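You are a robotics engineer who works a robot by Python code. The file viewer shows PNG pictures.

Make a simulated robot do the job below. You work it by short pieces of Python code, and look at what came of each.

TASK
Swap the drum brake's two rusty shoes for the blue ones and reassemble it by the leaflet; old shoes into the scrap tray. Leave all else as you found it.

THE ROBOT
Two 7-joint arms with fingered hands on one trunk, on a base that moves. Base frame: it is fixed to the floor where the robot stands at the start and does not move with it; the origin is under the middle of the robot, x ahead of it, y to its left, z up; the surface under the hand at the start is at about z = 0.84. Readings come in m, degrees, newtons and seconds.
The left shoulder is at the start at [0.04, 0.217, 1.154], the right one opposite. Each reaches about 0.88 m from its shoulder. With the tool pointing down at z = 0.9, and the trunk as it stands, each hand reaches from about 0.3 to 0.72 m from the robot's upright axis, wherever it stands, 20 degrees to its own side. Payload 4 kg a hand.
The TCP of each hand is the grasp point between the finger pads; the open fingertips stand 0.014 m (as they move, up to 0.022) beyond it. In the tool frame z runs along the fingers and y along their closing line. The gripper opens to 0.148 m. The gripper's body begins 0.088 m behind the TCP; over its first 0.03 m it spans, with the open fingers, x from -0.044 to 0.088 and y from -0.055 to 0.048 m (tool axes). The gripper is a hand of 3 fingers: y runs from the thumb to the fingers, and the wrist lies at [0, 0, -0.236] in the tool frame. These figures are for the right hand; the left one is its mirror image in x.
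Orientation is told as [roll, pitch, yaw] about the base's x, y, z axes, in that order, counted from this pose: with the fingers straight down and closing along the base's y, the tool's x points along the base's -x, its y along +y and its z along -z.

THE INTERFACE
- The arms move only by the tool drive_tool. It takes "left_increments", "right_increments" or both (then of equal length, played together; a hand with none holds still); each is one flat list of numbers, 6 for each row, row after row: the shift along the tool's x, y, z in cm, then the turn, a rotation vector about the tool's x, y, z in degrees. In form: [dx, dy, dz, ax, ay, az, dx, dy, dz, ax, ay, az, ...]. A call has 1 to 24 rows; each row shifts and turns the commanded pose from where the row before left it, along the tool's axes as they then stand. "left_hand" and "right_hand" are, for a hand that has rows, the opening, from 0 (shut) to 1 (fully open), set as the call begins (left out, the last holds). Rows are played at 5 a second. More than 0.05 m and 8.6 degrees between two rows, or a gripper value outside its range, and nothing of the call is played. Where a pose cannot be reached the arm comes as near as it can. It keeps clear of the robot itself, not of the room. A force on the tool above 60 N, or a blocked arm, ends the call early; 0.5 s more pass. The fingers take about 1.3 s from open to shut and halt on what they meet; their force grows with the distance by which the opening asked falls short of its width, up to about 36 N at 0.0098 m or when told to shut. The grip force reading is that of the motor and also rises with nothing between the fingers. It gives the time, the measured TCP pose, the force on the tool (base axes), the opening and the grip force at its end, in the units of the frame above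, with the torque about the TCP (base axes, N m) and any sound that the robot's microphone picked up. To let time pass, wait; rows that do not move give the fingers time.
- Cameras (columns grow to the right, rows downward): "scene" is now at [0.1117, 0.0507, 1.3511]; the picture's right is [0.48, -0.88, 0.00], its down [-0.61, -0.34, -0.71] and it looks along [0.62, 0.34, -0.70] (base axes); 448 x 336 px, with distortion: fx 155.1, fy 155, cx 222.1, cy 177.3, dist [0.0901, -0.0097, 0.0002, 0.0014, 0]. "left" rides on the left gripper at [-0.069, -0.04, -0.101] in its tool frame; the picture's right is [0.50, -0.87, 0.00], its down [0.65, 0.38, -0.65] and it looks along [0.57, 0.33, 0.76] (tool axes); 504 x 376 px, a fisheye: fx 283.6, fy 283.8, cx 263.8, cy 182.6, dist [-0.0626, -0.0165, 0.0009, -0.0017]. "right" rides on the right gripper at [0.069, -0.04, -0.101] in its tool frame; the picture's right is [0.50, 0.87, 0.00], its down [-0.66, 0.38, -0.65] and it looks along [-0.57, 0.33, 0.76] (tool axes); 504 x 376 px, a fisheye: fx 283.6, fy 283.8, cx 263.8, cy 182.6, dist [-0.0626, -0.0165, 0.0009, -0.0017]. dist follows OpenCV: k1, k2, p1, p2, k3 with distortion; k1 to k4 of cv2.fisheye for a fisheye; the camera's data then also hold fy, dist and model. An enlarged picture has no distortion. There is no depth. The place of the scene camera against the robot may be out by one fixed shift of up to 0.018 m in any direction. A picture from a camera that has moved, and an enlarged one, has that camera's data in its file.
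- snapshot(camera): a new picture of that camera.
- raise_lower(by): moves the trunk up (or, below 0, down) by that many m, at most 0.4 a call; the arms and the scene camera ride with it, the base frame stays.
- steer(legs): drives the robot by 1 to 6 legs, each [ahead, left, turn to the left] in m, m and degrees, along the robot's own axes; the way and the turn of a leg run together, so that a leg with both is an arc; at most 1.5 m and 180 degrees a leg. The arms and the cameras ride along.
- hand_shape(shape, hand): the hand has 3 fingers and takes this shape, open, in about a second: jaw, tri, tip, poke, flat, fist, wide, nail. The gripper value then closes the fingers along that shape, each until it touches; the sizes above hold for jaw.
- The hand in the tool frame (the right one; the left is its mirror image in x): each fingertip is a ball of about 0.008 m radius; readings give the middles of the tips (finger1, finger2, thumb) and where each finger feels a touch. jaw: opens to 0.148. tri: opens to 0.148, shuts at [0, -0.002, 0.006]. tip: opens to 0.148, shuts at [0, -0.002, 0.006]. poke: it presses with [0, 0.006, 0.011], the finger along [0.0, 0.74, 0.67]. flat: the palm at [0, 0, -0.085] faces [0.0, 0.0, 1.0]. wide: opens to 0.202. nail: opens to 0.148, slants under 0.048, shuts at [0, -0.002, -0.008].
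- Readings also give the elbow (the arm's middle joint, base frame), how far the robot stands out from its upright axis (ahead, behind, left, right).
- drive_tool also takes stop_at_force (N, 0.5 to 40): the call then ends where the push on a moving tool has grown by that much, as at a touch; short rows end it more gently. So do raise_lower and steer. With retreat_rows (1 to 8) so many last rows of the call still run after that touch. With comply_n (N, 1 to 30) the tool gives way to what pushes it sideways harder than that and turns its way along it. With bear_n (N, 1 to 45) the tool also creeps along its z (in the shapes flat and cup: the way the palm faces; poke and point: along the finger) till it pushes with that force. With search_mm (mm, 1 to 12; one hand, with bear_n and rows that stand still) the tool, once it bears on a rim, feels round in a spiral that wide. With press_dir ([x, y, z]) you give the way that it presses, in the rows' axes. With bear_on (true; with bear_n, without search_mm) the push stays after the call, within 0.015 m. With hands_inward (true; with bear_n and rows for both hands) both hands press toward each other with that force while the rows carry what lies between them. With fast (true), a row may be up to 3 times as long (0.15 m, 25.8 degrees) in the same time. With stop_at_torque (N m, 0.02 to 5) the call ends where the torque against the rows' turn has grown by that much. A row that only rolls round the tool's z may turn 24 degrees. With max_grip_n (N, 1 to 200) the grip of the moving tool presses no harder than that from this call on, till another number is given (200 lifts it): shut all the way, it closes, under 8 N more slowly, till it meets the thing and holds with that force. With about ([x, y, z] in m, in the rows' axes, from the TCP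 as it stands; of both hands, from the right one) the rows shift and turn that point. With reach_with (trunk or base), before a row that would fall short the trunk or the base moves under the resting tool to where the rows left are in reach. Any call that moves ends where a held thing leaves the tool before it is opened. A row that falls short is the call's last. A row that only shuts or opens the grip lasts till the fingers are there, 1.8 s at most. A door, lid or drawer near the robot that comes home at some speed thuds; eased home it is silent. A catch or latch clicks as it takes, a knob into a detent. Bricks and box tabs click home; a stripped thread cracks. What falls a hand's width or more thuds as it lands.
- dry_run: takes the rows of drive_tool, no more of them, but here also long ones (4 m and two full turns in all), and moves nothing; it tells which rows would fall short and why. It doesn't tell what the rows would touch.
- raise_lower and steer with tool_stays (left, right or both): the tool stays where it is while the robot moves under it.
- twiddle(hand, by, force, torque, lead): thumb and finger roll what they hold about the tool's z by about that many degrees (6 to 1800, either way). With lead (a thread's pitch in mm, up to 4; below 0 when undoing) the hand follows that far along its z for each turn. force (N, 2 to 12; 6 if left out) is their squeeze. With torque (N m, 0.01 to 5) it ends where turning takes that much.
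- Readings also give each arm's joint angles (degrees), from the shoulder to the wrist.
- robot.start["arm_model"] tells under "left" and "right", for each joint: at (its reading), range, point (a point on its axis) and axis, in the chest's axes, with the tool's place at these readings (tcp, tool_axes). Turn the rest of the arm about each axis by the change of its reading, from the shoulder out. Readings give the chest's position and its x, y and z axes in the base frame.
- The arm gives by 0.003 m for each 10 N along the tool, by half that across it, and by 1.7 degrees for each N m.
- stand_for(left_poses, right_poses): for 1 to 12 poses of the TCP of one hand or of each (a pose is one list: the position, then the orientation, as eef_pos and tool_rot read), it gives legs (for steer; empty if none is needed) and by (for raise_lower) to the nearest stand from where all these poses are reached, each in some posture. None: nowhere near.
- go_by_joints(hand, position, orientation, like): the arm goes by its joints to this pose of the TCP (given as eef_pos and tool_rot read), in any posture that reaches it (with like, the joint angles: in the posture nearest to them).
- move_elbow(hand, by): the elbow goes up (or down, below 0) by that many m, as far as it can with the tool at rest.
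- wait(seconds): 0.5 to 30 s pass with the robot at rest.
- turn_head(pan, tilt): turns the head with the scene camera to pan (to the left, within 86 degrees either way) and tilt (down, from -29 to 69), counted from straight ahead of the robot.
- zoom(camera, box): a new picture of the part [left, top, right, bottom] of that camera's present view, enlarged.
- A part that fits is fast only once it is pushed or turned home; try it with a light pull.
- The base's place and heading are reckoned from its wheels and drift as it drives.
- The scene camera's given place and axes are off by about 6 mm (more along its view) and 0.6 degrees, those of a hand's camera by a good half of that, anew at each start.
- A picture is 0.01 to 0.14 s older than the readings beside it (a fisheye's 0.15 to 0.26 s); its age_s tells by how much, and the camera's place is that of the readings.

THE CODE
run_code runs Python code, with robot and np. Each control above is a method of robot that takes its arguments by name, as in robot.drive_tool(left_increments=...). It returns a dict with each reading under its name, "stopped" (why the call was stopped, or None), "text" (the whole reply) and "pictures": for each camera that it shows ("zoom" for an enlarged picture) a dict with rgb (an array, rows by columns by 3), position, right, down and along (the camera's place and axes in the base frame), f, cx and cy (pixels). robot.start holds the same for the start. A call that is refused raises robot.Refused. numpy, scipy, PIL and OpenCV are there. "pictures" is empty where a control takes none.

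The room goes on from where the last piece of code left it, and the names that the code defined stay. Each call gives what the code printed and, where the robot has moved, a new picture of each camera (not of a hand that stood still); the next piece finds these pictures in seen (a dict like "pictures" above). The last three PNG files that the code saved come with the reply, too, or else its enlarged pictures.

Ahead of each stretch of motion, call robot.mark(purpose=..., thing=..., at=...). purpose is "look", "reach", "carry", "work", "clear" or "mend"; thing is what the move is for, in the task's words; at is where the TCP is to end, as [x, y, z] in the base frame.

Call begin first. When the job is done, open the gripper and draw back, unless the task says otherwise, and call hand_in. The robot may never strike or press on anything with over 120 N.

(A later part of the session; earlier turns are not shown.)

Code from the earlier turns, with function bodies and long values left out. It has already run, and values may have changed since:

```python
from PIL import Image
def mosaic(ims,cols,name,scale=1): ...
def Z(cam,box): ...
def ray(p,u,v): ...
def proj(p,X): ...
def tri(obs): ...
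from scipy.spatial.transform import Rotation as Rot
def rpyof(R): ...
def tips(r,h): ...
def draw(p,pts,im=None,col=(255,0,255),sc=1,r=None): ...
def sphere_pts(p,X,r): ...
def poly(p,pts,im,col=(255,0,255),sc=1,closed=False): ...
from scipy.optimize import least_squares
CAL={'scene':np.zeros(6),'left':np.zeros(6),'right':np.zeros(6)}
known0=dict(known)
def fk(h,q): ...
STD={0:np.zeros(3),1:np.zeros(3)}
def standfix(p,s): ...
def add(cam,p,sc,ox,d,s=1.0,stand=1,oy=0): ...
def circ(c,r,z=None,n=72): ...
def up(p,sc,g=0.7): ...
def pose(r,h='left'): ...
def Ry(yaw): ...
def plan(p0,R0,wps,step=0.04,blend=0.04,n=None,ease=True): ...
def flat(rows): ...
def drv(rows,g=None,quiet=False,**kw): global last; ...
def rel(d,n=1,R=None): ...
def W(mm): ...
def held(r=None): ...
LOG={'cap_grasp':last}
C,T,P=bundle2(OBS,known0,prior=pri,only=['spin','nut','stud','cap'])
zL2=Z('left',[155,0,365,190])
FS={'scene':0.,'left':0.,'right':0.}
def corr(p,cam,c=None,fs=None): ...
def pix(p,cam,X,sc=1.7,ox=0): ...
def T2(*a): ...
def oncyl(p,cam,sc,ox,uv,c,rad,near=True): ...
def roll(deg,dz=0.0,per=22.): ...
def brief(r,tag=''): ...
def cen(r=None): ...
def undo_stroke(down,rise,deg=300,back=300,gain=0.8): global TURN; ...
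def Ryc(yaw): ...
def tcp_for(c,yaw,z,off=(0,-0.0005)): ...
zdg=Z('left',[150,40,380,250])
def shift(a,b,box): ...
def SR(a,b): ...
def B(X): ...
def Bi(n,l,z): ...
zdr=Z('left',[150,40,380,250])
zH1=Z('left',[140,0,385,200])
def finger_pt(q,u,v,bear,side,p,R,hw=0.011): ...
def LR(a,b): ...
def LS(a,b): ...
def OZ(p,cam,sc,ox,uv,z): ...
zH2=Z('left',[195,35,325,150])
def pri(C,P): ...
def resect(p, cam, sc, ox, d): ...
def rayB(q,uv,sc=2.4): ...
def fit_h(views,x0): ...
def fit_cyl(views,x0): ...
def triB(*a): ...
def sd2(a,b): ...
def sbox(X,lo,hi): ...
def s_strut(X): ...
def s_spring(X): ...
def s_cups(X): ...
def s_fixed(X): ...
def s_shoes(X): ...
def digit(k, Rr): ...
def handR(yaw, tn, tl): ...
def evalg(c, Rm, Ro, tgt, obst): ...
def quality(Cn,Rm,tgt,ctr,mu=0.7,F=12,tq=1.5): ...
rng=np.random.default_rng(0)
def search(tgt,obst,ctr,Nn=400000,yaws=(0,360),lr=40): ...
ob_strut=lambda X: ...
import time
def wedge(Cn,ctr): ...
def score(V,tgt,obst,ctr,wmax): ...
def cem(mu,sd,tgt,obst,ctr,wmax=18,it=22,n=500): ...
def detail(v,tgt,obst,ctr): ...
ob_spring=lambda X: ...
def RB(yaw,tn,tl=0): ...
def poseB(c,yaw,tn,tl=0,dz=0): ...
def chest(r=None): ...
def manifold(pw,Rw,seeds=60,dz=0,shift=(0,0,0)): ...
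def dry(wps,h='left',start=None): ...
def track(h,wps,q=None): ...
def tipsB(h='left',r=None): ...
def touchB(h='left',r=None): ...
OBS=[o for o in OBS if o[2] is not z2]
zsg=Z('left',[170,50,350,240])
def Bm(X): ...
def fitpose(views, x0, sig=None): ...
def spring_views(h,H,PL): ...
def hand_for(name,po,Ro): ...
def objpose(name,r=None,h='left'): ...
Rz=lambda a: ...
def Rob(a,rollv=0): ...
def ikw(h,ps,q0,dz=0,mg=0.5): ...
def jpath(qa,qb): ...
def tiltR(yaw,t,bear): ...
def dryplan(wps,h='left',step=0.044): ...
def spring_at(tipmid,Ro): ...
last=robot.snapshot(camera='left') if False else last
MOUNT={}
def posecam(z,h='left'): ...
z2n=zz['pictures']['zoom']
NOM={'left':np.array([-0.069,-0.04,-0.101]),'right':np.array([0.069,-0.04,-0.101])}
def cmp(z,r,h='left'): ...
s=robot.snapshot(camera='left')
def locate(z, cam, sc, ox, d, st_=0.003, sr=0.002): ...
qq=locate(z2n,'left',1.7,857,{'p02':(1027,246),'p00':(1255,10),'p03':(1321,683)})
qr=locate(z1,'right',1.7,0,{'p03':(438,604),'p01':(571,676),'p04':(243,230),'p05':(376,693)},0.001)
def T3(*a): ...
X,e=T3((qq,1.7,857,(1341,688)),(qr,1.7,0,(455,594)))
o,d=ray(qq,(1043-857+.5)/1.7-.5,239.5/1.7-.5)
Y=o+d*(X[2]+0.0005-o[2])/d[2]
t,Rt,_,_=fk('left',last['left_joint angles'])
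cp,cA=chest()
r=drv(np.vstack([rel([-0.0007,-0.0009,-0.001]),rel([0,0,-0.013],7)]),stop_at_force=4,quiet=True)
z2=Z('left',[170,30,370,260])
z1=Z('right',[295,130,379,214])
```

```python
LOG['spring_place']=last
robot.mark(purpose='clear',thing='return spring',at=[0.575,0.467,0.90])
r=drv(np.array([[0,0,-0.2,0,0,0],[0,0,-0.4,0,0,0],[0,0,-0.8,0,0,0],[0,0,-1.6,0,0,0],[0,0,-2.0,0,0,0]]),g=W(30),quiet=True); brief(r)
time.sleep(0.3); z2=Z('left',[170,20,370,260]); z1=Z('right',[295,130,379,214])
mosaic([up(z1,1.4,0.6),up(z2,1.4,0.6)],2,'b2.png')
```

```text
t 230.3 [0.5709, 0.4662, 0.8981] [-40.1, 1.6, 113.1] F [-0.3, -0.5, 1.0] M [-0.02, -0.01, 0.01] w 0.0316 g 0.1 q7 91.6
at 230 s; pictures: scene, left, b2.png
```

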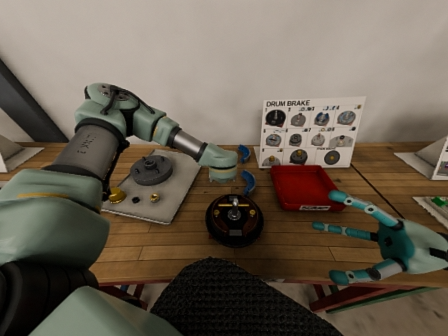

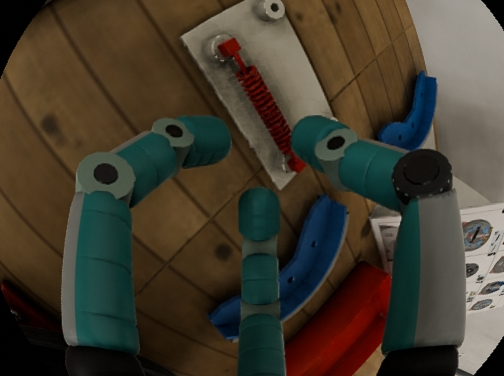

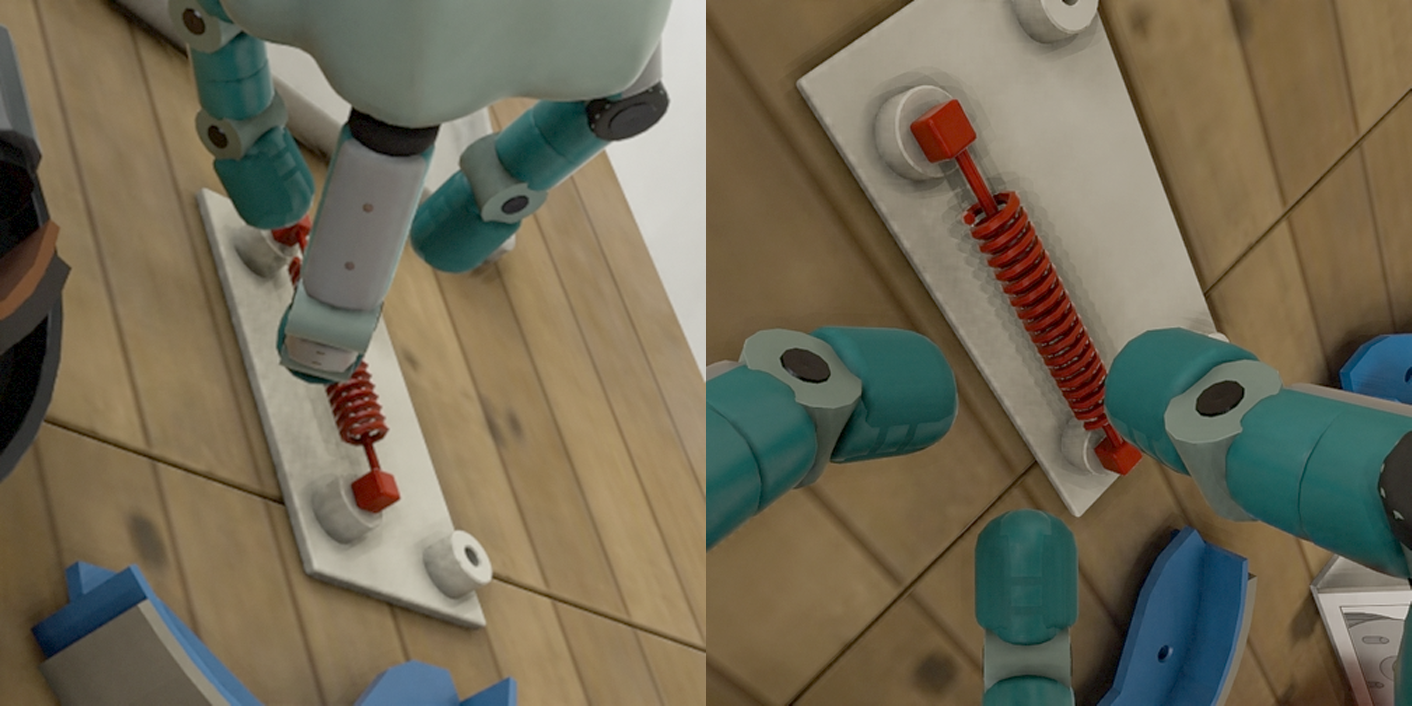

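```python
def s_cupL(X):
    r=np.hypot(X[...,0],X[...,1]-58); return np.minimum(sd2(r-9.3,np.abs(X[...,2]-16.9)-4.4),sd2(r-5.5,X[...,2]-13))
ob_cup=lambda X:np.minimum.reduce([s_fixed(X),s_shoes(X),s_strut(X)])
ctrC=np.array([0,58,17.])
def score_cup(V,wmax):
    Rm=handR(V[:,0],V[:,1],V[:,2]); cl,tc,c2,Rc,Cn=evalg(V[:,3:6],Rm,V[:,6],s_cupL,ob_cup)
    g=np.stack([s_cupL(Cn+0.05*e)-s_cupL(Cn-0.05*e) for e in np.eye(3)],-1); g/=np.linalg.norm(g,axis=-1,keepdims=True)+1e-9
    el=np.degrees(np.arcsin(g[...,2])); w=el.mean(1); m=np.minimum(np.minimum(cl,tc),c2)
    s=m-0.12*np.maximum(w-wmax,0)-0.05*np.maximum(el.max(1)-40,0)-3*np.isnan(Rc).sum(1)-0.01*np.hypot(V[:,1],V[:,2])-0.1*np.nan_to_num(np.std(Rc,axis=1))
    return s,m,el,Rc,Cn,Rm
def cem2(mu,sd,fn,it=22,n=300):
    mu=np.array(mu,float); Cv=np.diag(np.array(sd,float)**2)
    for _ in range(it):
        V=rng.multivariate_normal(mu,Cv,n); V[:,6]=np.clip(V[:,6],10,45); V[:,1:3]=np.clip(V[:,1:3],-50,50); E=V[np.argsort(-fn(V)[0])[:n//10]]
        Cv=0.3*Cv+0.7*((E-mu).T@(E-mu))/len(E); mu=E.mean(0)
    return mu
out=[]
for wmax in (14,22):
  for yaw in range(0,360,30):
    mu=cem2([yaw,0,10,0,58,22,21],[10,12,12,2,2,2,2],lambda V:score_cup(V,wmax)); s,m,el,Rc,Cn,Rm=score_cup(mu[None],wmax)
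    out.append(np.concatenate([[wmax,s[0],m[0],quality(Cn[0],Rm[0],s_cupL,ctrC),quality(Cn[0],Rm[0],s_cupL,ctrC,mu=1.0)],mu,el[0],Rc[0]]))
out=np.array(out); np.set_printoptions(precision=1); print('wmax score clr Q.7 Q1 | yaw tn tl c Ro | elev | Rc'); print(out[np.lexsort((-out[:,1],out[:,0]))]); np.set_printoptions(precision=4)
```

```text
wmax score clr Q.7 Q1 | yaw tn tl c Ro | elev | Rc
[[ 14.    2.7   3.8   8.7   9.6  94.5  -4.5  25.2  -9.2  54.   22.3  30.4  41.3   0.    0.    9.2   7.5  25.3]
 [ 14.    2.7   3.8   8.6   9.5  94.7  -4.6  25.2  -9.2  53.9  22.3  30.4  41.5   0.    0.    9.2   7.5  25.2]
 [ 14.    2.6   3.8   8.5   9.2  94.9  -4.3  25.4  -9.1  53.8  22.3  30.5  41.4   0.    0.4   9.2   7.5  25.3]
 [ 14.    2.6   3.7   8.6   9.9 215.2  -3.9  25.5  -9.2  53.7  22.2  30.8   0.    2.2  40.4   7.5  25.    9.2]
 [ 14.    2.6   3.7   8.    9.2 335.9  -3.7  26.5  -9.   53.3  22.   30.5   2.2  40.7   0.   24.8   9.2   7.5]
 [ 14.    2.4   3.4   5.6   8.5 -24.7  -2.5  27.7  -8.1  52.4  21.3  29.5   0.2  40.8   0.   24.   10.8   7.5]
 [ 14.    1.7   2.6   6.4  11.6  24.4   2.4  27.1   6.7  54.2  21.1  27.   42.1   0.    0.   11.9  22.6   9.9]
 [ 14.    1.3   2.2   8.1  11.2 145.5   4.1  20.6   7.   55.   22.2  27.    0.    0.   42.   23.1   9.9  11.4]
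 [ 14.    1.2   2.2   7.3   9.3 265.1   3.9  20.7   7.   54.2  22.1  27.    0.   42.5   0.    9.5  11.4  23.1]
 [ 14.    1.1   2.    2.5   6.9 266.2   1.6  21.8   4.9  50.4  20.8  23.5   0.   41.9   0.    7.5  15.9  19.9]
 [ 14.    0.5   1.4   4.1   9.1 145.9   0.1  24.    2.6  53.2  20.5  25.6   0.    0.   44.4  18.4  11.6  16.5]
 [ 14.    0.    0.7   4.8  12.2 265.5  -2.2  26.9   1.   54.6  20.1  21.4   0.   44.    0.   14.1  17.2  16.9]
 [ 22.    3.5   7.9  -0.   -0.   52.5   3.9  29.5  -4.1  51.   24.6  24.1  90.    8.5   0.    7.5   9.2  13.7]
 [ 22.    3.1   4.5   5.4   7.2 335.3  -2.5  25.9  -8.9  53.3  23.2  30.8  16.6  48.7   0.   24.4   8.7   7.5]
 [ 22.    3.1   4.6   5.7   7.6  94.7  -2.7  25.1  -9.2  53.8  23.5  31.   49.1   0.   16.4   8.1   7.5  25.1]
 [ 22.    3.1   4.6   5.2   7.6 214.8  -2.7  25.2  -9.2  53.7  23.5  31.1   0.   17.7  49.    7.5  24.6   8.1]
 [ 22.    2.9   4.4   5.2   7.4 214.7  -2.6  25.1  -9.   53.6  23.4  30.8   0.   16.7  50.    7.5  24.4   8.1]
 [ 22.    2.2   4.   -0.    2.   29.7  -1.2  26.7   4.3  49.7  21.5  24.   61.    5.1   0.   15.3  18.2   7.5]
 [ 22.    2.2   4.   -0.    2.2  29.5  -1.   26.5   4.5  49.8  21.6  24.2  60.7   5.5   0.   15.   18.3   7.5]
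 [ 22.    1.9   3.7  -0.    3.2 149.8   3.3  20.2   5.   50.5  22.8  24.9   3.9   0.   62.3  19.2   7.5  14. ]
 [ 22.    1.8   3.4   0.6   3.8 268.2   2.9  19.9   5.6  50.9  23.   25.7   0.   57.6   7.7   7.5  13.4  20.2]
 [ 22.    1.8   3.7  -0.    3.2 270.3   3.5  20.2   4.9  50.4  22.8  24.8   0.   63.9   2.6   7.5  14.   19.2]
 [ 22.    1.5   3.2   5.8   6.4 147.9   3.4  20.3   5.8  54.5  23.3  26.4   8.9   0.   58.1  21.7  10.3  11.3]
 [ 22.    0.9   2.4   1.5   4.5 270.1   0.5  23.1   2.5  53.5  21.9  22.1   0.   60.4   4.   11.5  15.2  18.1]]
at 230 s; pictures: none, as the robot has not moved
```

```python
def s_cyl(X):
    rc=np.hypot(X[...,0]-59.2,X[...,2]-12.1); return sd2(rc-10.5,np.abs(X[...,1])-14.5)
def s_brg(X):
    r=np.hypot(X[...,0],X[...,1]); return np.minimum(sd2(r-20.7,X[...,2]-8.1),np.minimum(sd2(r-12,X[...,2]-12),sd2(r-9,X[...,2]-70)))
print('tn cn cz Ro | wedge Q.7 Q1 | thumb-cyl  fing-rod  ball-brg phal-brg phal-cup | Rc')
for tn in (30,35,40,45):
  for cz in (14,15.5,17):
    best=None
    for cn in np.arange(29,36,0.25):
      for Ro in np.arange(17,27,0.5):
        Rm=handR(np.array([90.]),np.array([tn*1.]),np.array([0.]))[0]; c=np.array([cn,0,cz]); p_=c-6*Rm[:,2]
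        pts,rad=digit(0,Ro); X=p_+pts@Rm.T; fr=s_strut(X[0])-8; bb=(s_brg(X)-rad); pc=(s_cups(X)-rad).min()
        e=Rm@np.array([0,-1,0]); tc=(s_cyl(c+np.linspace(11,Ro,8)[:,None]*e)-8).min(); tt=s_strut(c+Ro*e)-8
        m=min(tc-1,fr,bb[0],bb[1:].min()+0.7,pc+0.7,tt)
        if best is None or m>best[0]: best=(m,cn,Ro,tc,fr,bb[0],bb[1:].min(),pc)
    m,cn,Ro,tc,fr,b0,b1,pc=best; s,mm,w,Rc,Cn,Rm,*_=score(np.array([[90,tn,0,cn,0,cz,Ro]],float),s_strut,ob_strut,[34.1,0,11.3],30)
    print(tn,cn,cz,Ro,'| %.0f %.1f %.1f | %.1f %.1f %.1f %.1f %.1f |'%(w[0],quality(Cn[0],Rm[0],s_strut,np.array([34.1,0,11.3])),quality(Cn[0],Rm[0],s_strut,np.array([34.1,0,11.3]),mu=1),tc,fr,b0,b1,pc),np.round(Rc[0],1))
```

```text
tn cn cz Ro | wedge Q.7 Q1 | thumb-cyl  fing-rod  ball-brg phal-brg phal-cup | Rc
30 30.0 14 17.0 | 21 4.4 14.1 | -0.7 -0.4 -1.5 -1.7 5.8 | [15.6 15.6 14.9]
30 30.25 15.5 17.0 | 28 -0.0 6.3 | 0.0 -0.8 -0.8 -0.5 6.4 | [16.3 16.3 13.4]
30 29.0 17 24.5 | 39 -0.0 -0.0 | 0.9 3.7 -0.1 1.2 3.0 | [12.6 12.6 12.6]
35 29.0 14 24.5 | 26 1.6 11.7 | 0.4 3.7 -0.2 -0.6 1.0 | [13.9 13.9 14.7]
35 29.0 15.5 26.5 | 32 -0.0 3.0 | 1.6 4.3 0.6 0.7 0.5 | [14.2 14.2 13.2]
35 30.0 17 26.5 | 36 -0.0 -0.0 | 2.3 3.1 1.3 1.7 0.9 | [16.5 16.5 11.3]
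40 29.5 14 25.5 | 25 2.2 13.7 | 2.0 3.4 0.9 0.2 0.1 | [15.6 15.6 14.2]
40 30.75 15.5 24.5 | 26 1.0 12.1 | 2.4 1.3 1.4 0.5 0.4 | [19.4 19.4 12.2]
40 30.25 17 25.0 | 35 -0.0 0.2 | 3.9 1.6 1.3 0.9 0.6 | [18.4 18.4 10.6]
45 30.75 14 24.5 | 21 9.5 17.1 | 3.0 1.4 1.9 0.6 0.4 | [19. 19. 13.]
45 30.0 15.5 25.0 | 29 -0.0 10.7 | 4.6 1.7 1.6 0.4 0.4 | [18.4 18.4 11.9]
45 29.75 17 25.0 | 37 -0.0 -0.0 | 5.8 1.6 1.4 0.6 0.5 | [18.4 18.4 10.1]
at 230 s; pictures: none, as the robot has not moved
```

```python
np.set_printoptions(precision=1); detail([90,43,0,31.2,0,13.9,24.3],s_strut,ob_strut,[34.1,0,11.3]); np.set_printoptions(precision=4)
cS=[31.2,0,13.9]; TN=43
obsL=(Bi(0.061,0.185,0.995),Ry(161))
pl,Rl=pose(last); pr,Rr=pose(last,'right')
mid=(np.array([0.39,0.14,1.06]),tiltR(10,25,60))
rowsR=plan(pr,Rr,[mid],step=0.044,ease=False); n=len(rowsR)
rowsL=plan(pl,Rl,[(pl+[-0.03,0.01,0.05],Rl),obsL],n=n); print(n,np.linalg.norm(rowsL[:,3:],axis=1).max(),np.linalg.norm(rowsR[:,3:],axis=1).max())
print(robot.dry_run(left_increments=flat(rowsL),right_increments=flat(rowsR))['text'])
print(dry([mid,poseB(cS,90,TN,dz=0.1),poseB(cS,90,TN)],'right'))
```

```text
wedge 19 Q 10.7/17.5 open 0.4 tgt 1.1 closing -1.3 Rc [19.7 19.7 13. ] tcp [27.1 -0.  18.3]
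   digit 0 open [22.3 21.   5.6] [ 2.   0.6  1.4  3.3  0.4  1.3  6.  21.4 30.7]
   digit 0 shut [24.  17.   7.2] [ 0.7 -1.3 -0.8  1.9  3.   2.5  6.  21.2 30.6]
   digit 2 open [49.  -0.  30.5] [ 2.5  8.8 16.3 21.2 20.2 19.  17.7  7.1  5.1]
   digit 2 shut [40.7 -0.  22.7] [ 2.9  7.6 14.2 15.2 15.5 15.3 15.   4.4  2.9]
   spindle top in tool [ -0.  -25.7 -67.3]
14 5.7610828629971405 7.936798536225136
every row is in reach
left fingertips at the last pose, as now bent (base frame): [[0.361, 0.548, 0.99], [0.398, 0.534, 0.989], [0.391, 0.573, 0.989]]
right fingertips at the last pose, as now bent (base frame): [[0.315, 0.171, 1.048], [0.45, 0.189, 1.087], [0.409, 0.066, 1.028]]
right hand would fall short: row 2, 3 (row 2: the arm would meet the other arm; short by 0.012 m and 6.0 degrees; another posture of the arm reaches the last pose; with reach_with the robot looks for a place from which the rows are in reach)
right fingertips at the last pose, as now bent (base frame): [[0.417, 0.29, 0.885], [0.367, 0.423, 0.885], [0.476, 0.389, 0.969]]
at 230 s; pictures: scene
```

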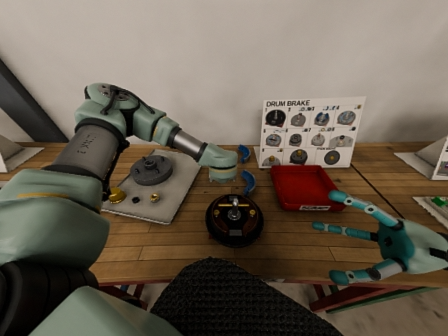

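```python
def briefR(r,tag=''):
    print(tag,'t',r['t'],'R',r['right_eef_pos'],r['right_tool_rot'],'F',r.get('right_mean force',r['right_ft_force']),'M',r['right_moment'],'w',r['right_width'],'g',r['right_gripper_force'],r['right_joint angles'],'' if not r['stopped'] else 'STOP '+r['stopped'][:70],('HEARD '+str(r['heard'])) if 'heard' in r else '')
def drvR(rows,g=None,**kw):
    global last
    a=dict(right_increments=flat(rows))
    if g is not None: a['right_hand']=float(g)
    last=robot.drive_tool(**a,**kw); briefR(last); return last
def relR(d,n=1): return rel(d,n,pose(last,'right')[1])
robot.mark(purpose='reach',thing='adjuster strut',at=[float(v) for v in poseB(cS,90,TN)[0]])
last=robot.drive_tool(left_increments=flat(rowsL),right_increments=flat(rowsR),left_hand=W(44),right_hand=W(32.5)); brief(last); briefR(last)
pr,Rr=pose(last,'right')
rows=plan(pr,Rr,[poseB(cS,90,TN,dz=0.105),poseB(cS,90,TN,dz=0.035)],step=0.044,blend=0.015); print(len(rows))
d=robot.dry_run(right_increments=flat(rows))['text']; print(d)
if 'every row' in d:
    drvR(rows); print(last['right_fingertips'],tipsB('right'))
    time.sleep(0.3); z1=Z('right',[130,30,390,290]); z2=Z('left',[120,170,260,310])
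    mosaic([up(z1,1.8,0.5),up(z2,1.8,0.5)],2,'b2.png')
```

```text
t 234.2 [0.3833, 0.5515, 0.9938] [0.1, 0.2, 160.9] F [0.3, 0.3, 0.5] M [0.0, 0.02, 0.01] w 0.046 g 0.0 q7 99.2  
 t 234.2 R [0.3909, 0.1427, 1.0605] [19.4, -15.6, 7.1] F [0.9, -0.2, -0.1] M [-0.02, 0.0, -0.01] w 0.0342 g 0.1 [102.2, 41.1, -80.8, 125.6, -106.7, 89.1, 133.0]  
16
every row is in reach
right fingertips at the last pose, as now bent (base frame): [[0.418, 0.342, 0.941], [0.403, 0.382, 0.941], [0.436, 0.372, 0.966]]
 t 238.7 R [0.4171, 0.3627, 0.9536] [-43.4, -0.1, 111.0] F [0.4, -0.9, -0.2] M [0.04, -0.01, -0.04] w 0.0342 g 0.1 [113.1, -9.8, -115.2, 123.4, -155.2, 81.8, 97.6]  
[[0.0218, 0.0118, 0.0055], [-0.0212, 0.0115, 0.0057], [-0.0004, -0.0253, 0.0064]] [[ 22.1 -25.3  41.5]
 [ 22.3  17.7  41.6]
 [ 49.6  -3.   66.3]]
at 239 s; pictures: scene, right, left, b2.png
```

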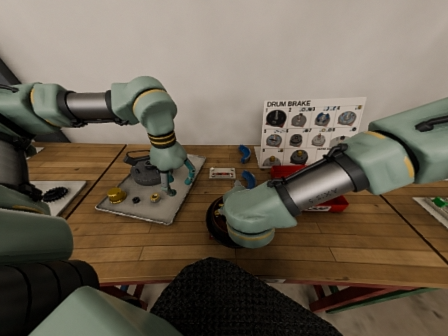

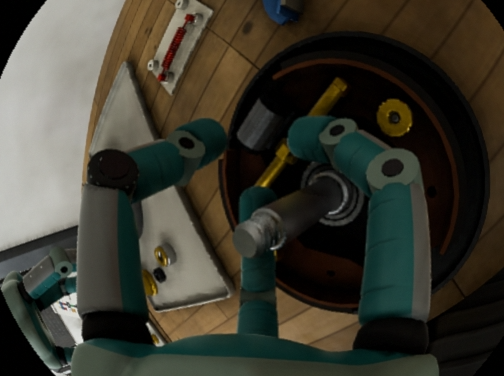

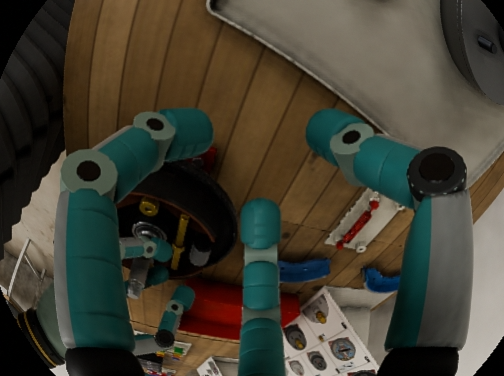

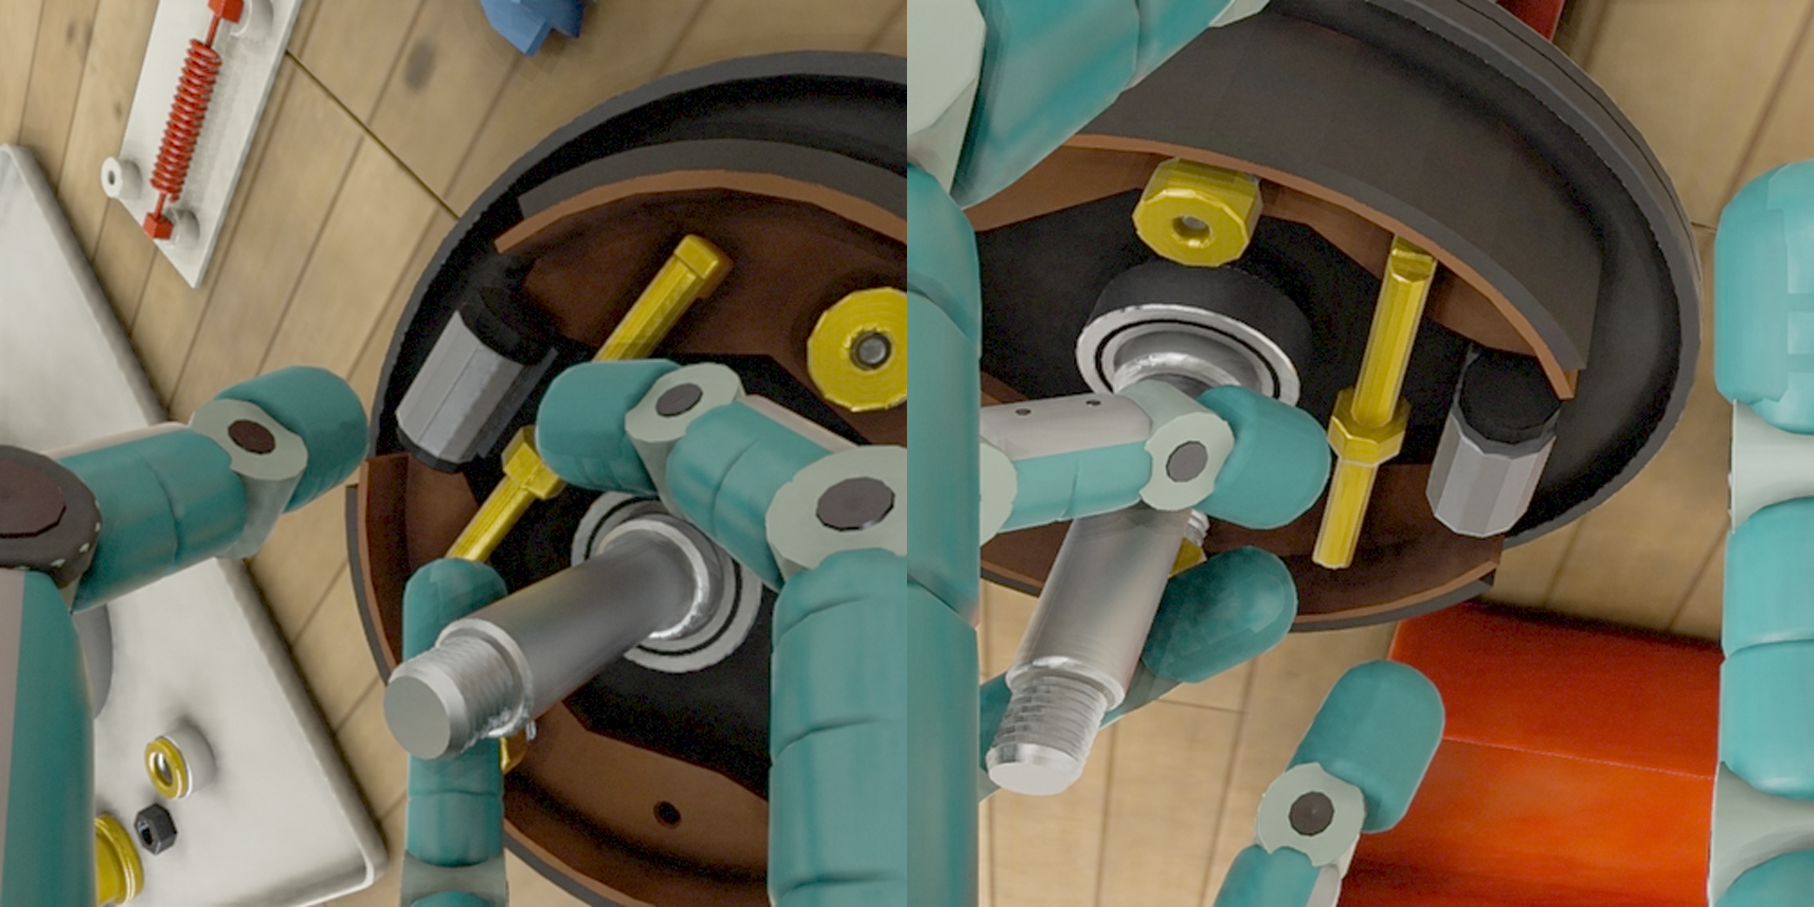

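```python
import inspect
SHOT=[.0008]*3+[.0012]*3
def bundle4(obs,known={},prior=None,only=(),stands=(0,),fsig=0.003):
    cams=('scene','left','right')
    names=sorted({o[0] for o in obs if o[0] not in known}); ni={n:i for i,n in enumerate(names)}
    skey=lambda o:(o[1],)+tuple(np.round(o[2]['position'],5))
    shots=sorted({skey(o) for o in obs}); si={s:i for i,s in enumerate(shots)}
    X0=[P[n] if n in P else tri([(standfix(corr(o[2],o[1]),STD[o[6]]),o[3],o[4]) for o in obs if o[0]==n])[0] for n in names]
    sig={'scene':np.array([.012,.012,.014,.008,.008,.008,fsig]),'left':np.array([.003,.003,.007,.005,.005,.005,fsig]),'right':np.array([.003,.003,.007,.005,.005,.005,fsig])}
    a=21; b=a+3*len(stands); c=b+6*len(shots); groups={}
    for i,o in enumerate(obs): groups.setdefault((id(o[2]),o[0] in known),[]).append(i)
    uv=np.array([[o[3],o[4]] for o in obs]); sg=np.array([o[5] for o in obs])[:,None]
    def unpack(x):
        T=dict(STD); T.update({s:x[a+3*i:a+3*i+3] for i,s in enumerate(stands)})
        Q=dict(known); Q.update({n:x[c+3*i:c+3*i+3] for i,n in enumerate(names)}); return T,Q
    cache={}
    def res(x):
        T,Q=unpack(x); E=np.zeros((len(obs),2))
        for key,idx in groups.items():
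            o=obs[idx[0]]; k=cams.index(o[1]); j=si[skey(o)]; cc=x[7*k:7*k+6]+x[b+6*j:b+6*j+6]; Xs=np.array([Q[obs[i][0]] for i in idx]); hk=(key,cc.tobytes(),x[7*k+6],Xs.tobytes(),T[o[6]].tobytes())
            if hk not in cache:
                q=corr(o[2],o[1],cc,x[7*k+6]); cache[hk]=proj(q if key[1] else standfix(q,T[o[6]]),Xs)
            E[idx]=cache[hk]
        r=[((E-uv)/sg).ravel(),x[:21]/np.concatenate([sig[k] for k in cams]),x[a:b]/np.tile([.01,.01,.02],len(stands)),x[b:c]/np.tile(SHOT,len(shots))]
        if prior: r.append(np.array(prior(None,Q)))
        return np.concatenate(r)
    x=np.concatenate([np.append(CAL[k],FS[k]) for k in cams]+[STD[s] for s in stands]+[np.zeros(6*len(shots))]+X0)
    for it in range(4):
        r0=res(x); J=np.stack([(res(x+1e-6*e)-r0)/1e-6 for e in np.eye(len(x))],1); H=J.T@J; dx=-np.linalg.solve(H,J.T@r0); x=x+dx
        if np.abs(dx).max()<5e-5: break
    sd=np.sqrt(np.diag(np.linalg.inv(H))); T,Q=unpack(x); r0=res(x)
    for i,k in enumerate(cams):
        CAL[k]=x[7*i:7*i+6].copy(); FS[k]=x[7*i+6]; print(k,np.round(CAL[k][:3]*1000,2),np.round(np.degrees(CAL[k][3:]),2),'f%+.2f%%'%(100*FS[k]),'sd',np.round(sd[7*i:7*i+3]*1000,1))
    STD.update(T); P.update(Q)
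    for n in names:
        if n.startswith(tuple(only)): print(n,Q[n],'sd',np.round(sd[c+3*ni[n]:c+3*ni[n]+3]*1000,1))
    e=np.hypot(*r0[:2*len(obs)].reshape(-1,2).T); print('rms',round(float(np.sqrt((e**2).mean())),2),'worst',[(obs[i][0],obs[i][1],round(float(e[i]),1)) for i in np.argsort(-e)[:5]],'shot rms',np.round(np.sqrt((x[b:c].reshape(-1,6)**2).mean(0))*1000,2))
add('right',z1,1.8,0,{'spin':(419,716),'cupR':(866,349),'p00':(110,177),'p04':(195,287)},1.0)
add('left',z2,1.8,907,{'spin':(1031,777),'cupL':(1193,226)},1.0)
OBS=[o for o in OBS if not (o[0]=='webR2')]
def pri(C,P): return [(P['p10'][2]-0.84)/0.004]+[(P['stud%d'%i][2]-P['stud0'][2])/0.0002 for i in (1,2,3)]+[(P['p0%d'%i][2]-P['p00'][2])/0.0003 for i in (1,2,3)]+[(P[k][2]-P['p07'][2])/0.0003 for k in ('p06','p08','p09','h13','h23')]+list((np.mean([P['stud%d'%i] for i in range(4)],0)-P['spin'])[:2]/0.0003)+list((P['spin']-[0.3912,0.3567,0])[:2]/0.0003)+list(((P['cupL']+P['cupR'])/2-P['spin'])[:2]/0.0002)+[(P['cupL'][2]-P['cupR'][2])/0.0002,(P['sprL'][2]-P['sprR'][2])/0.0002]+[(P[k][2]-P['webL1'][2])/0.0002 for k in ('webL2','webR1')]
bundle4(OBS,known0,pri,only=['spin','cup','p00','p03','webL1'])
print(pix(z1,'right',[P['spin'],P['cupR'],P['p00'],P['p04']],1.8),pix(z2,'left',[P['spin'],P['cupL']],1.8,907))
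```

```text
scene [ 6.03 -3.75  7.  ] [-0.15  0.56  0.24] f-0.14% sd [1.  0.9 1.5]
left [ 0.64 -1.87 10.42] [0.06 0.32 0.25] f+0.11% sd [0.4 0.6 0.7]
right [ 2.96 -0.44 -1.91] [ 0.11 -0.13 -0.01] f+0.02% sd [0.5 0.5 0.9]
cupL [0.3704 0.4108 0.922 ] sd [0.3 0.3 0.6]
cupR [0.4117 0.3025 0.922 ] sd [0.3 0.3 0.6]
p00 [0.6329 0.5429 0.8533] sd [0.8 0.7 0.8]
p03 [0.624  0.4414 0.8534] sd [0.8 0.7 0.8]
spin [0.3909 0.3566 0.9851] sd [0.2 0.2 0.5]
webL1 [0.3618 0.3932 0.9037] sd [0.4 0.4 0.6]
rms 0.65 worst [('webR1', 'left', 1.9), ('left0', 'scene', 1.9), ('stud2', 'right', 1.7), ('cap', 'left', 1.7), ('right2', 'scene', 1.6)] shot rms [0.53 0.52 0.26 0.34 0.31 0.19]
[[420.2 716.5]
 [868.1 351.9]
 [112.1 176.9]
 [196.  286.8]] [[1033.9  773.9]
 [1196.4  226. ]]
at 239 s; pictures: none, as the robot has not moved
```

```python
BC=P['spin'].copy(); TH=np.degrees(np.arctan2(*(P['cupL']-P['cupR'])[1::-1]))-90; Z0=P['cupL'][2]-0.0213; print(TH,Z0); RzB=Rz(TH)
def Bm(X): return np.round((B(X)-[0,0,Z0])*1000,1)
def Bw(n,l,z): return Bi(n/1000,l/1000,Z0+z/1000)
def poseB(c,yaw,tn,tl=0,dz=0):
    R=RB(yaw,tn,tl); return Bw(c[0],c[1],c[2])+[0,0,dz]-0.006*R[:,2],R
def tipsB(h='left',r=None): return np.array([Bm(t) for t in tips(r or last,h)])
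def touchB(h='left',r=None,ps=None):
    r=r or last; p,R=ps or pose(r,h); T=r.get(h+'_touch')
    return [None if t is None else Bm(p+R@np.array(t)).tolist() for t in T] if T else None
tt=np.radians(40.8)
for hh,s in (('left',1),('right',-1)):
    al=np.array([s*np.sin(tt)*np.cos(np.pi/6),np.sin(tt)*0.5,np.cos(tt)]); ri=np.array([0.5,-s*np.cos(np.pi/6),0]); MOUNT[hh]=(np.array([-s*0.0687,-0.0397,-0.1006]),np.stack([ri,np.cross(al,ri),al],1))
def truepose(q,h):
    # q: corrected (and located) picture -> pose of the TCP
    A=np.stack([q['right'],q['down'],q['along']],1)@Rot.from_rotvec(CAL[h][3:]).as_matrix().T; c=q['position']-A@CAL[h][:3]; R=A@MOUNT[h][1].T
    return c-R@MOUNT[h][0],R
def overq(q,sc,balls=(),pts=(),lines=(),g=0.5):
    im=up(q,sc,g)
    for t in balls: poly(q,sphere_pts(q,t,0.008),im,(255,0,255),sc)
    for l in lines: poly(q,np.array(l),im,(0,255,0),sc)
    if len(pts): draw(q,np.array(pts),im,(0,255,0),sc)
    return im
qR=locate(z1,'right',1.8,0,{'spin':(419,716),'cupR':(866,349),'p00':(110,177),'p04':(195,287)},0.001,0.0012)
qL=locate(z2,'left',1.8,907,{'spin':(1031,777),'cupL':(1193,226)},0.001,0.0012)
pt,Rt=truepose(qR,'right'); print(pt,rpyof(Rt),pose(last,'right')[0]); Tt=pt+np.array(last['right_fingertips'])@Rt.T; print(np.array([Bm(t) for t in Tt]))
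ln=[[Bw(34.1,-49,11.3),Bw(34.1,49,11.3)],circ(Bw(0,0,8.1),0.0207),[Bw(59.2+10.3*np.cos(a),14.5,12.1+10.3*np.sin(a)) for a in np.linspace(0,6.3,30)]]
mosaic([overq(qR,1.8,Tt,lines=ln),overq(qL,1.8,Tt,lines=ln)],2,'b2.png')
```

```text
20.89090717237238 0.900747324688681
   cam shift mm [-0.3  0.  -0.2] rot [0.01 0.02 0.04] res [-0.4 -0.4  0.4  0.7  0.5 -0.2 -0.  -0.3]
   cam shift mm [ 0.4 -0.1 -0.5] rot [0.   0.01 0.01] res [-0.3 -0.4  0.3  0.4]
[0.4154 0.3628 0.9542] [-43.3066  -0.0408 111.0355] [0.4171 0.3627 0.9536]
[[ 20.3 -24.7  41.3]
 [ 20.5  18.3  41.4]
 [ 47.8  -2.5  66.2]]
at 239 s; pictures: b2.png
```

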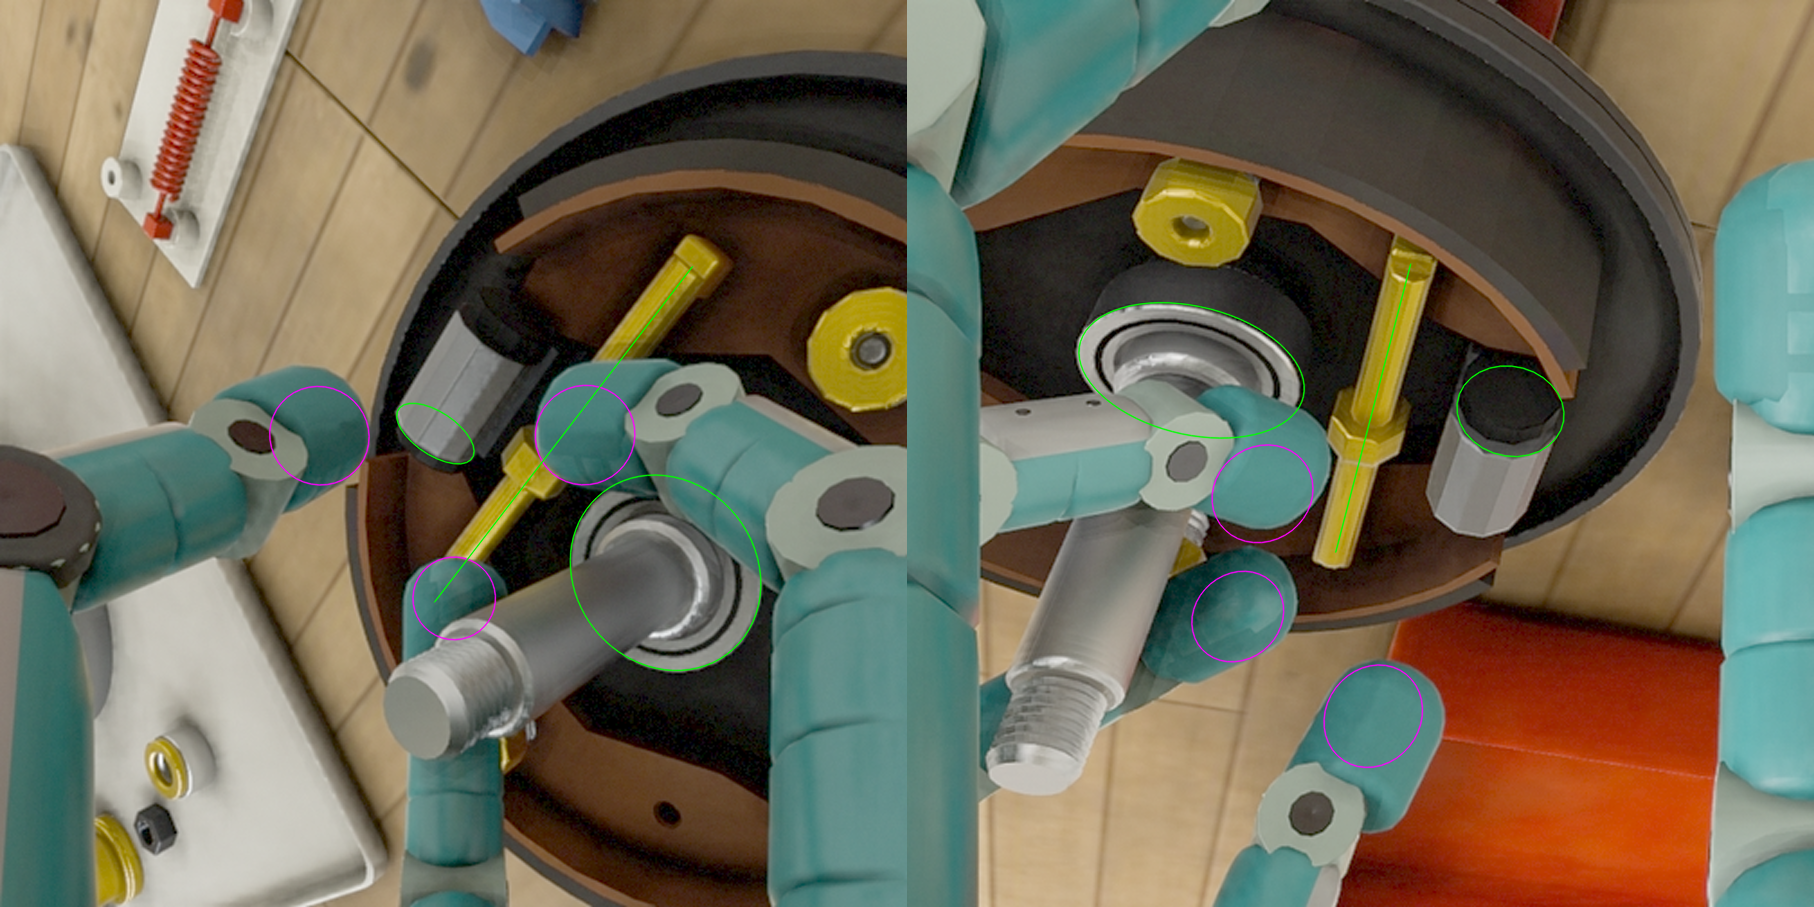

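```python
def dB(n,l,z): return RzB@np.array([n,l,z])/1000
drvR(np.vstack([relR(dB(0.5,3.2,-6)),relR(dB(0,0,-25.5),6)]),stop_at_force=4); print(tipsB('right'),touchB('right'))
time.sleep(0.3); z1=Z('right',[130,30,390,290]); z2=Z('left',[130,190,230,290])
print(pix(z1,'right',[P['spin'],P['cupR'],P['p00'],P['p04']],1.8),pix(z2,'left',[P['spin'],P['cupL']],1.8,907))
pt,Rt=truepose(corr(z1,'right'),'right'); Tt=pt+np.array(last['right_fingertips'])@Rt.T; print(np.array([Bm(t) for t in Tt]))
mosaic([overq(corr(z1,'right'),1.8,Tt,lines=ln,pts=[P['spin'],P['cupR']]),overq(corr(z2,'left'),1.8,Tt,lines=ln)],2,'b2.png')
```

```text
t 240.7 R [0.4147, 0.3662, 0.9218] [-43.4, -0.1, 111.0] F [0.3, -0.2, 0.3] M [0.02, 0.01, -0.01] w 0.0342 g 0.1 [109.1, -11.8, -118.5, 122.1, -160.1, 83.1, 99.4]  
[[ 20.9 -21.3   8.9]
 [ 21.1  21.7   9. ]
 [ 48.4   0.9  33.8]] None
[[229.1 830.8]
 [848.5 335.6]
 [ 40.8 157.3]
 [131.6 276.7]] [[ 931.6  944.1]
 [1161.3  170. ]]
[[ 21.7 -20.8   9.7]
 [ 22.   22.2   9.7]
 [ 49.2   1.5  34.6]]
at 241 s; pictures: scene, right, b2.png
```

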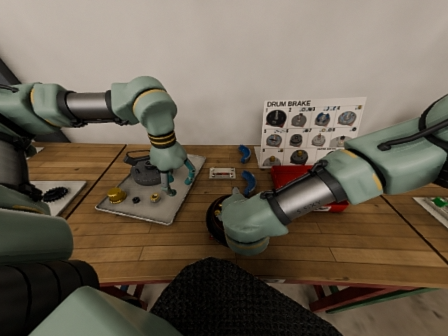

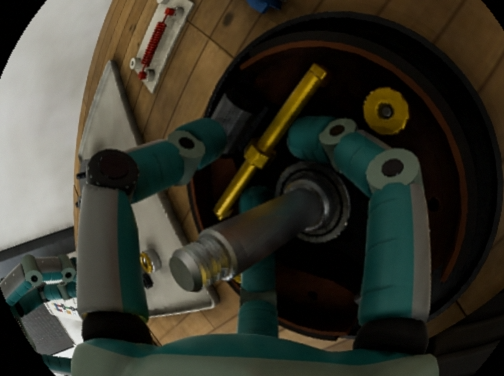

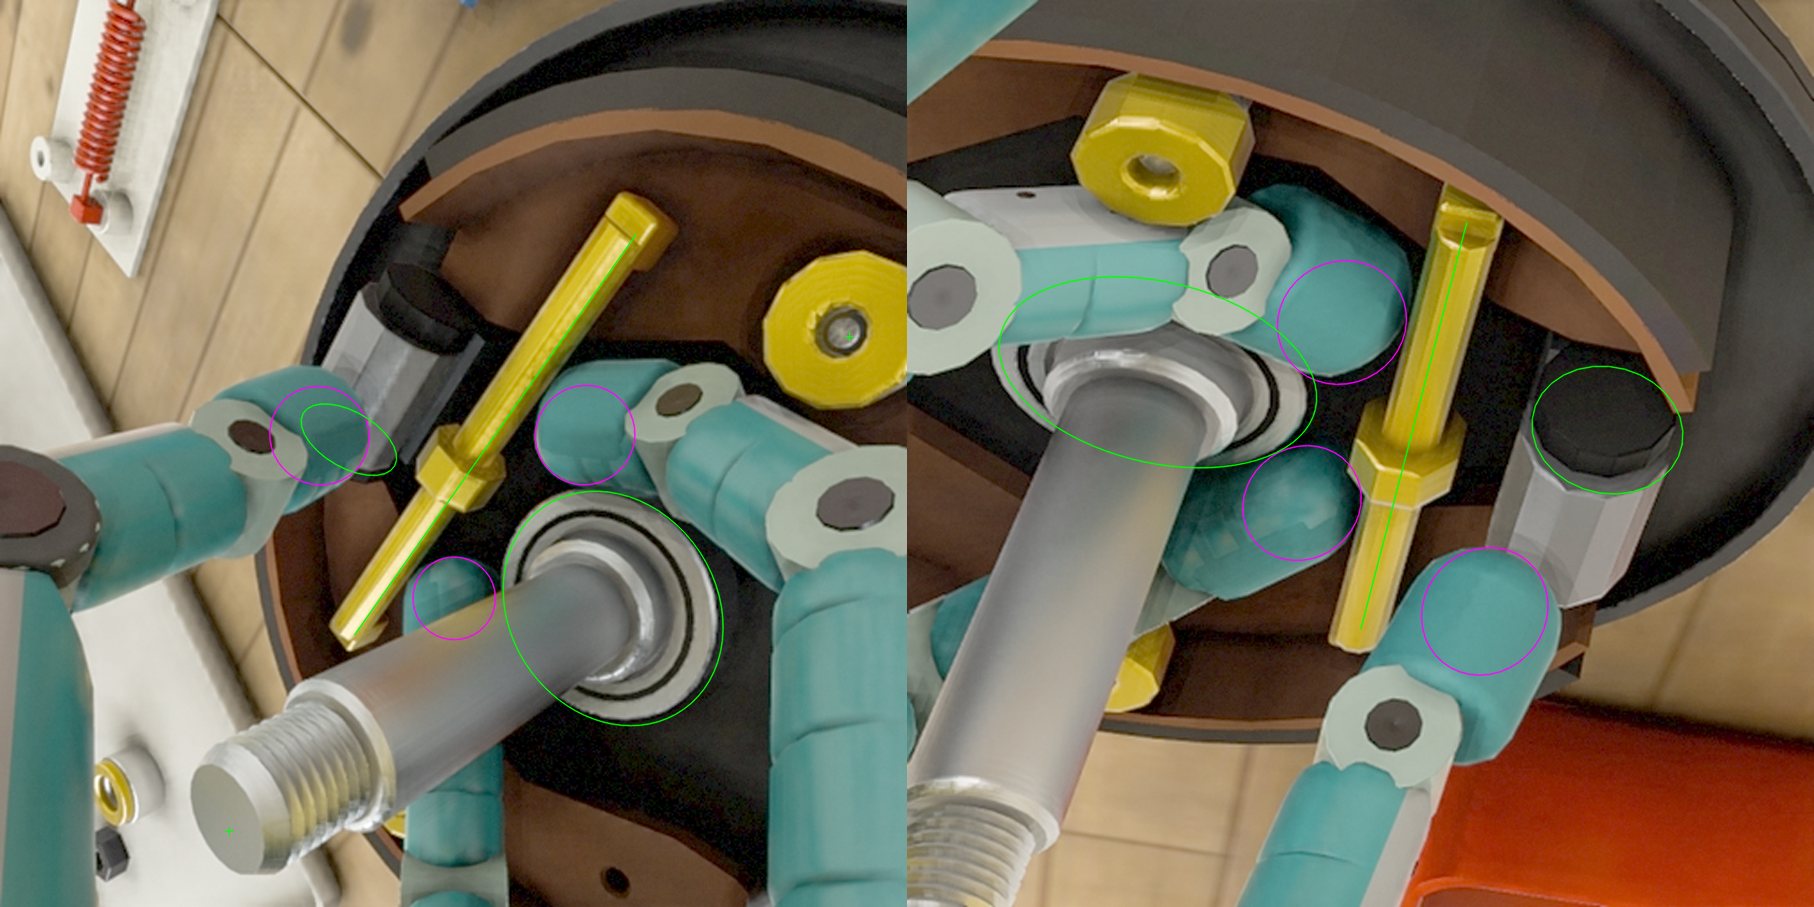

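```python
import time
print(last['text'])
print(tipsB('right'))
sR=robot.snapshot(camera='right')['pictures']['right']
sL=robot.snapshot(camera='left')['pictures']['left']
zL=Z('left',[90,140,290,340])
Image.fromarray(up(sR,2)).save('r_now1.png')
Image.fromarray(up(zL,2)).save('l_now1.png')
sS=robot.snapshot(camera='scene')['pictures']['scene']
Image.fromarray(up(sS,2.2)).save('s_now1.png')
print(zL['rgb'].shape)
```

```text
t: 240.7
left_eef_pos: [0.383, 0.5517, 0.9933]
left_tool_rot: [0.1, 0.2, 160.9]
left_ft_force: [-0.2, -0.5, -0.7]
left_moment: [0.01, -0.01, 0.02]
left_width: 0.046
left_gripper_force: 0.1
left_shape: jaw
left_fingertips: [[-0.0274, 0.0156, 0.0064], [0.0268, 0.0158, 0.0056], [-0.0001, -0.03, 0.0055]]
left_joint angles: [113.5, 71.3, -102.3, 130.2, -115.4, 113.5, 99.8]
left_elbow: [0.2393, 0.7944, 1.2142]
right_eef_pos: [0.4147, 0.3662, 0.9218]
right_tool_rot: [-43.4, -0.1, 111.0]
right_ft_force: [0.3, -0.2, 0.3]
right_moment: [0.02, 0.01, -0.01]
right_width: 0.0342
right_gripper_force: 0.1
right_shape: jaw
right_fingertips: [[0.0218, 0.0118, 0.0055], [-0.0212, 0.0115, 0.0057], [-0.0004, -0.0253, 0.0064]]
right_joint angles: [109.1, -11.8, -118.5, 122.1, -160.1, 83.1, 99.4]
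right_elbow: [0.35, 0.1024, 1.262]
right joints allow a turn about the tool's z of: [80.0, -50.0]
trunk travel left (down, up): [-0.332, 0.174]
robot x, y, heading: [-0.0082, 0.2657, -7.9]
stands out: [0.461, 0.276, 0.625, 0.279]
chest position: [-0.0054, 0.2708, 1.1606]
chest axes: [[0.9905, -0.1374, -0.0037], [0.1374, 0.9905, -0.0024], [0.004, 0.0019, 1.0]]
head pan, tilt: [29.0, 44.4]
[[ 20.9 -21.3   8.9]
 [ 21.1  21.7   9. ]
 [ 48.4   0.9  33.8]]
(504, 504, 3)
at 241 s; pictures: r_now1.png, l_now1.png, s_now1.png
```

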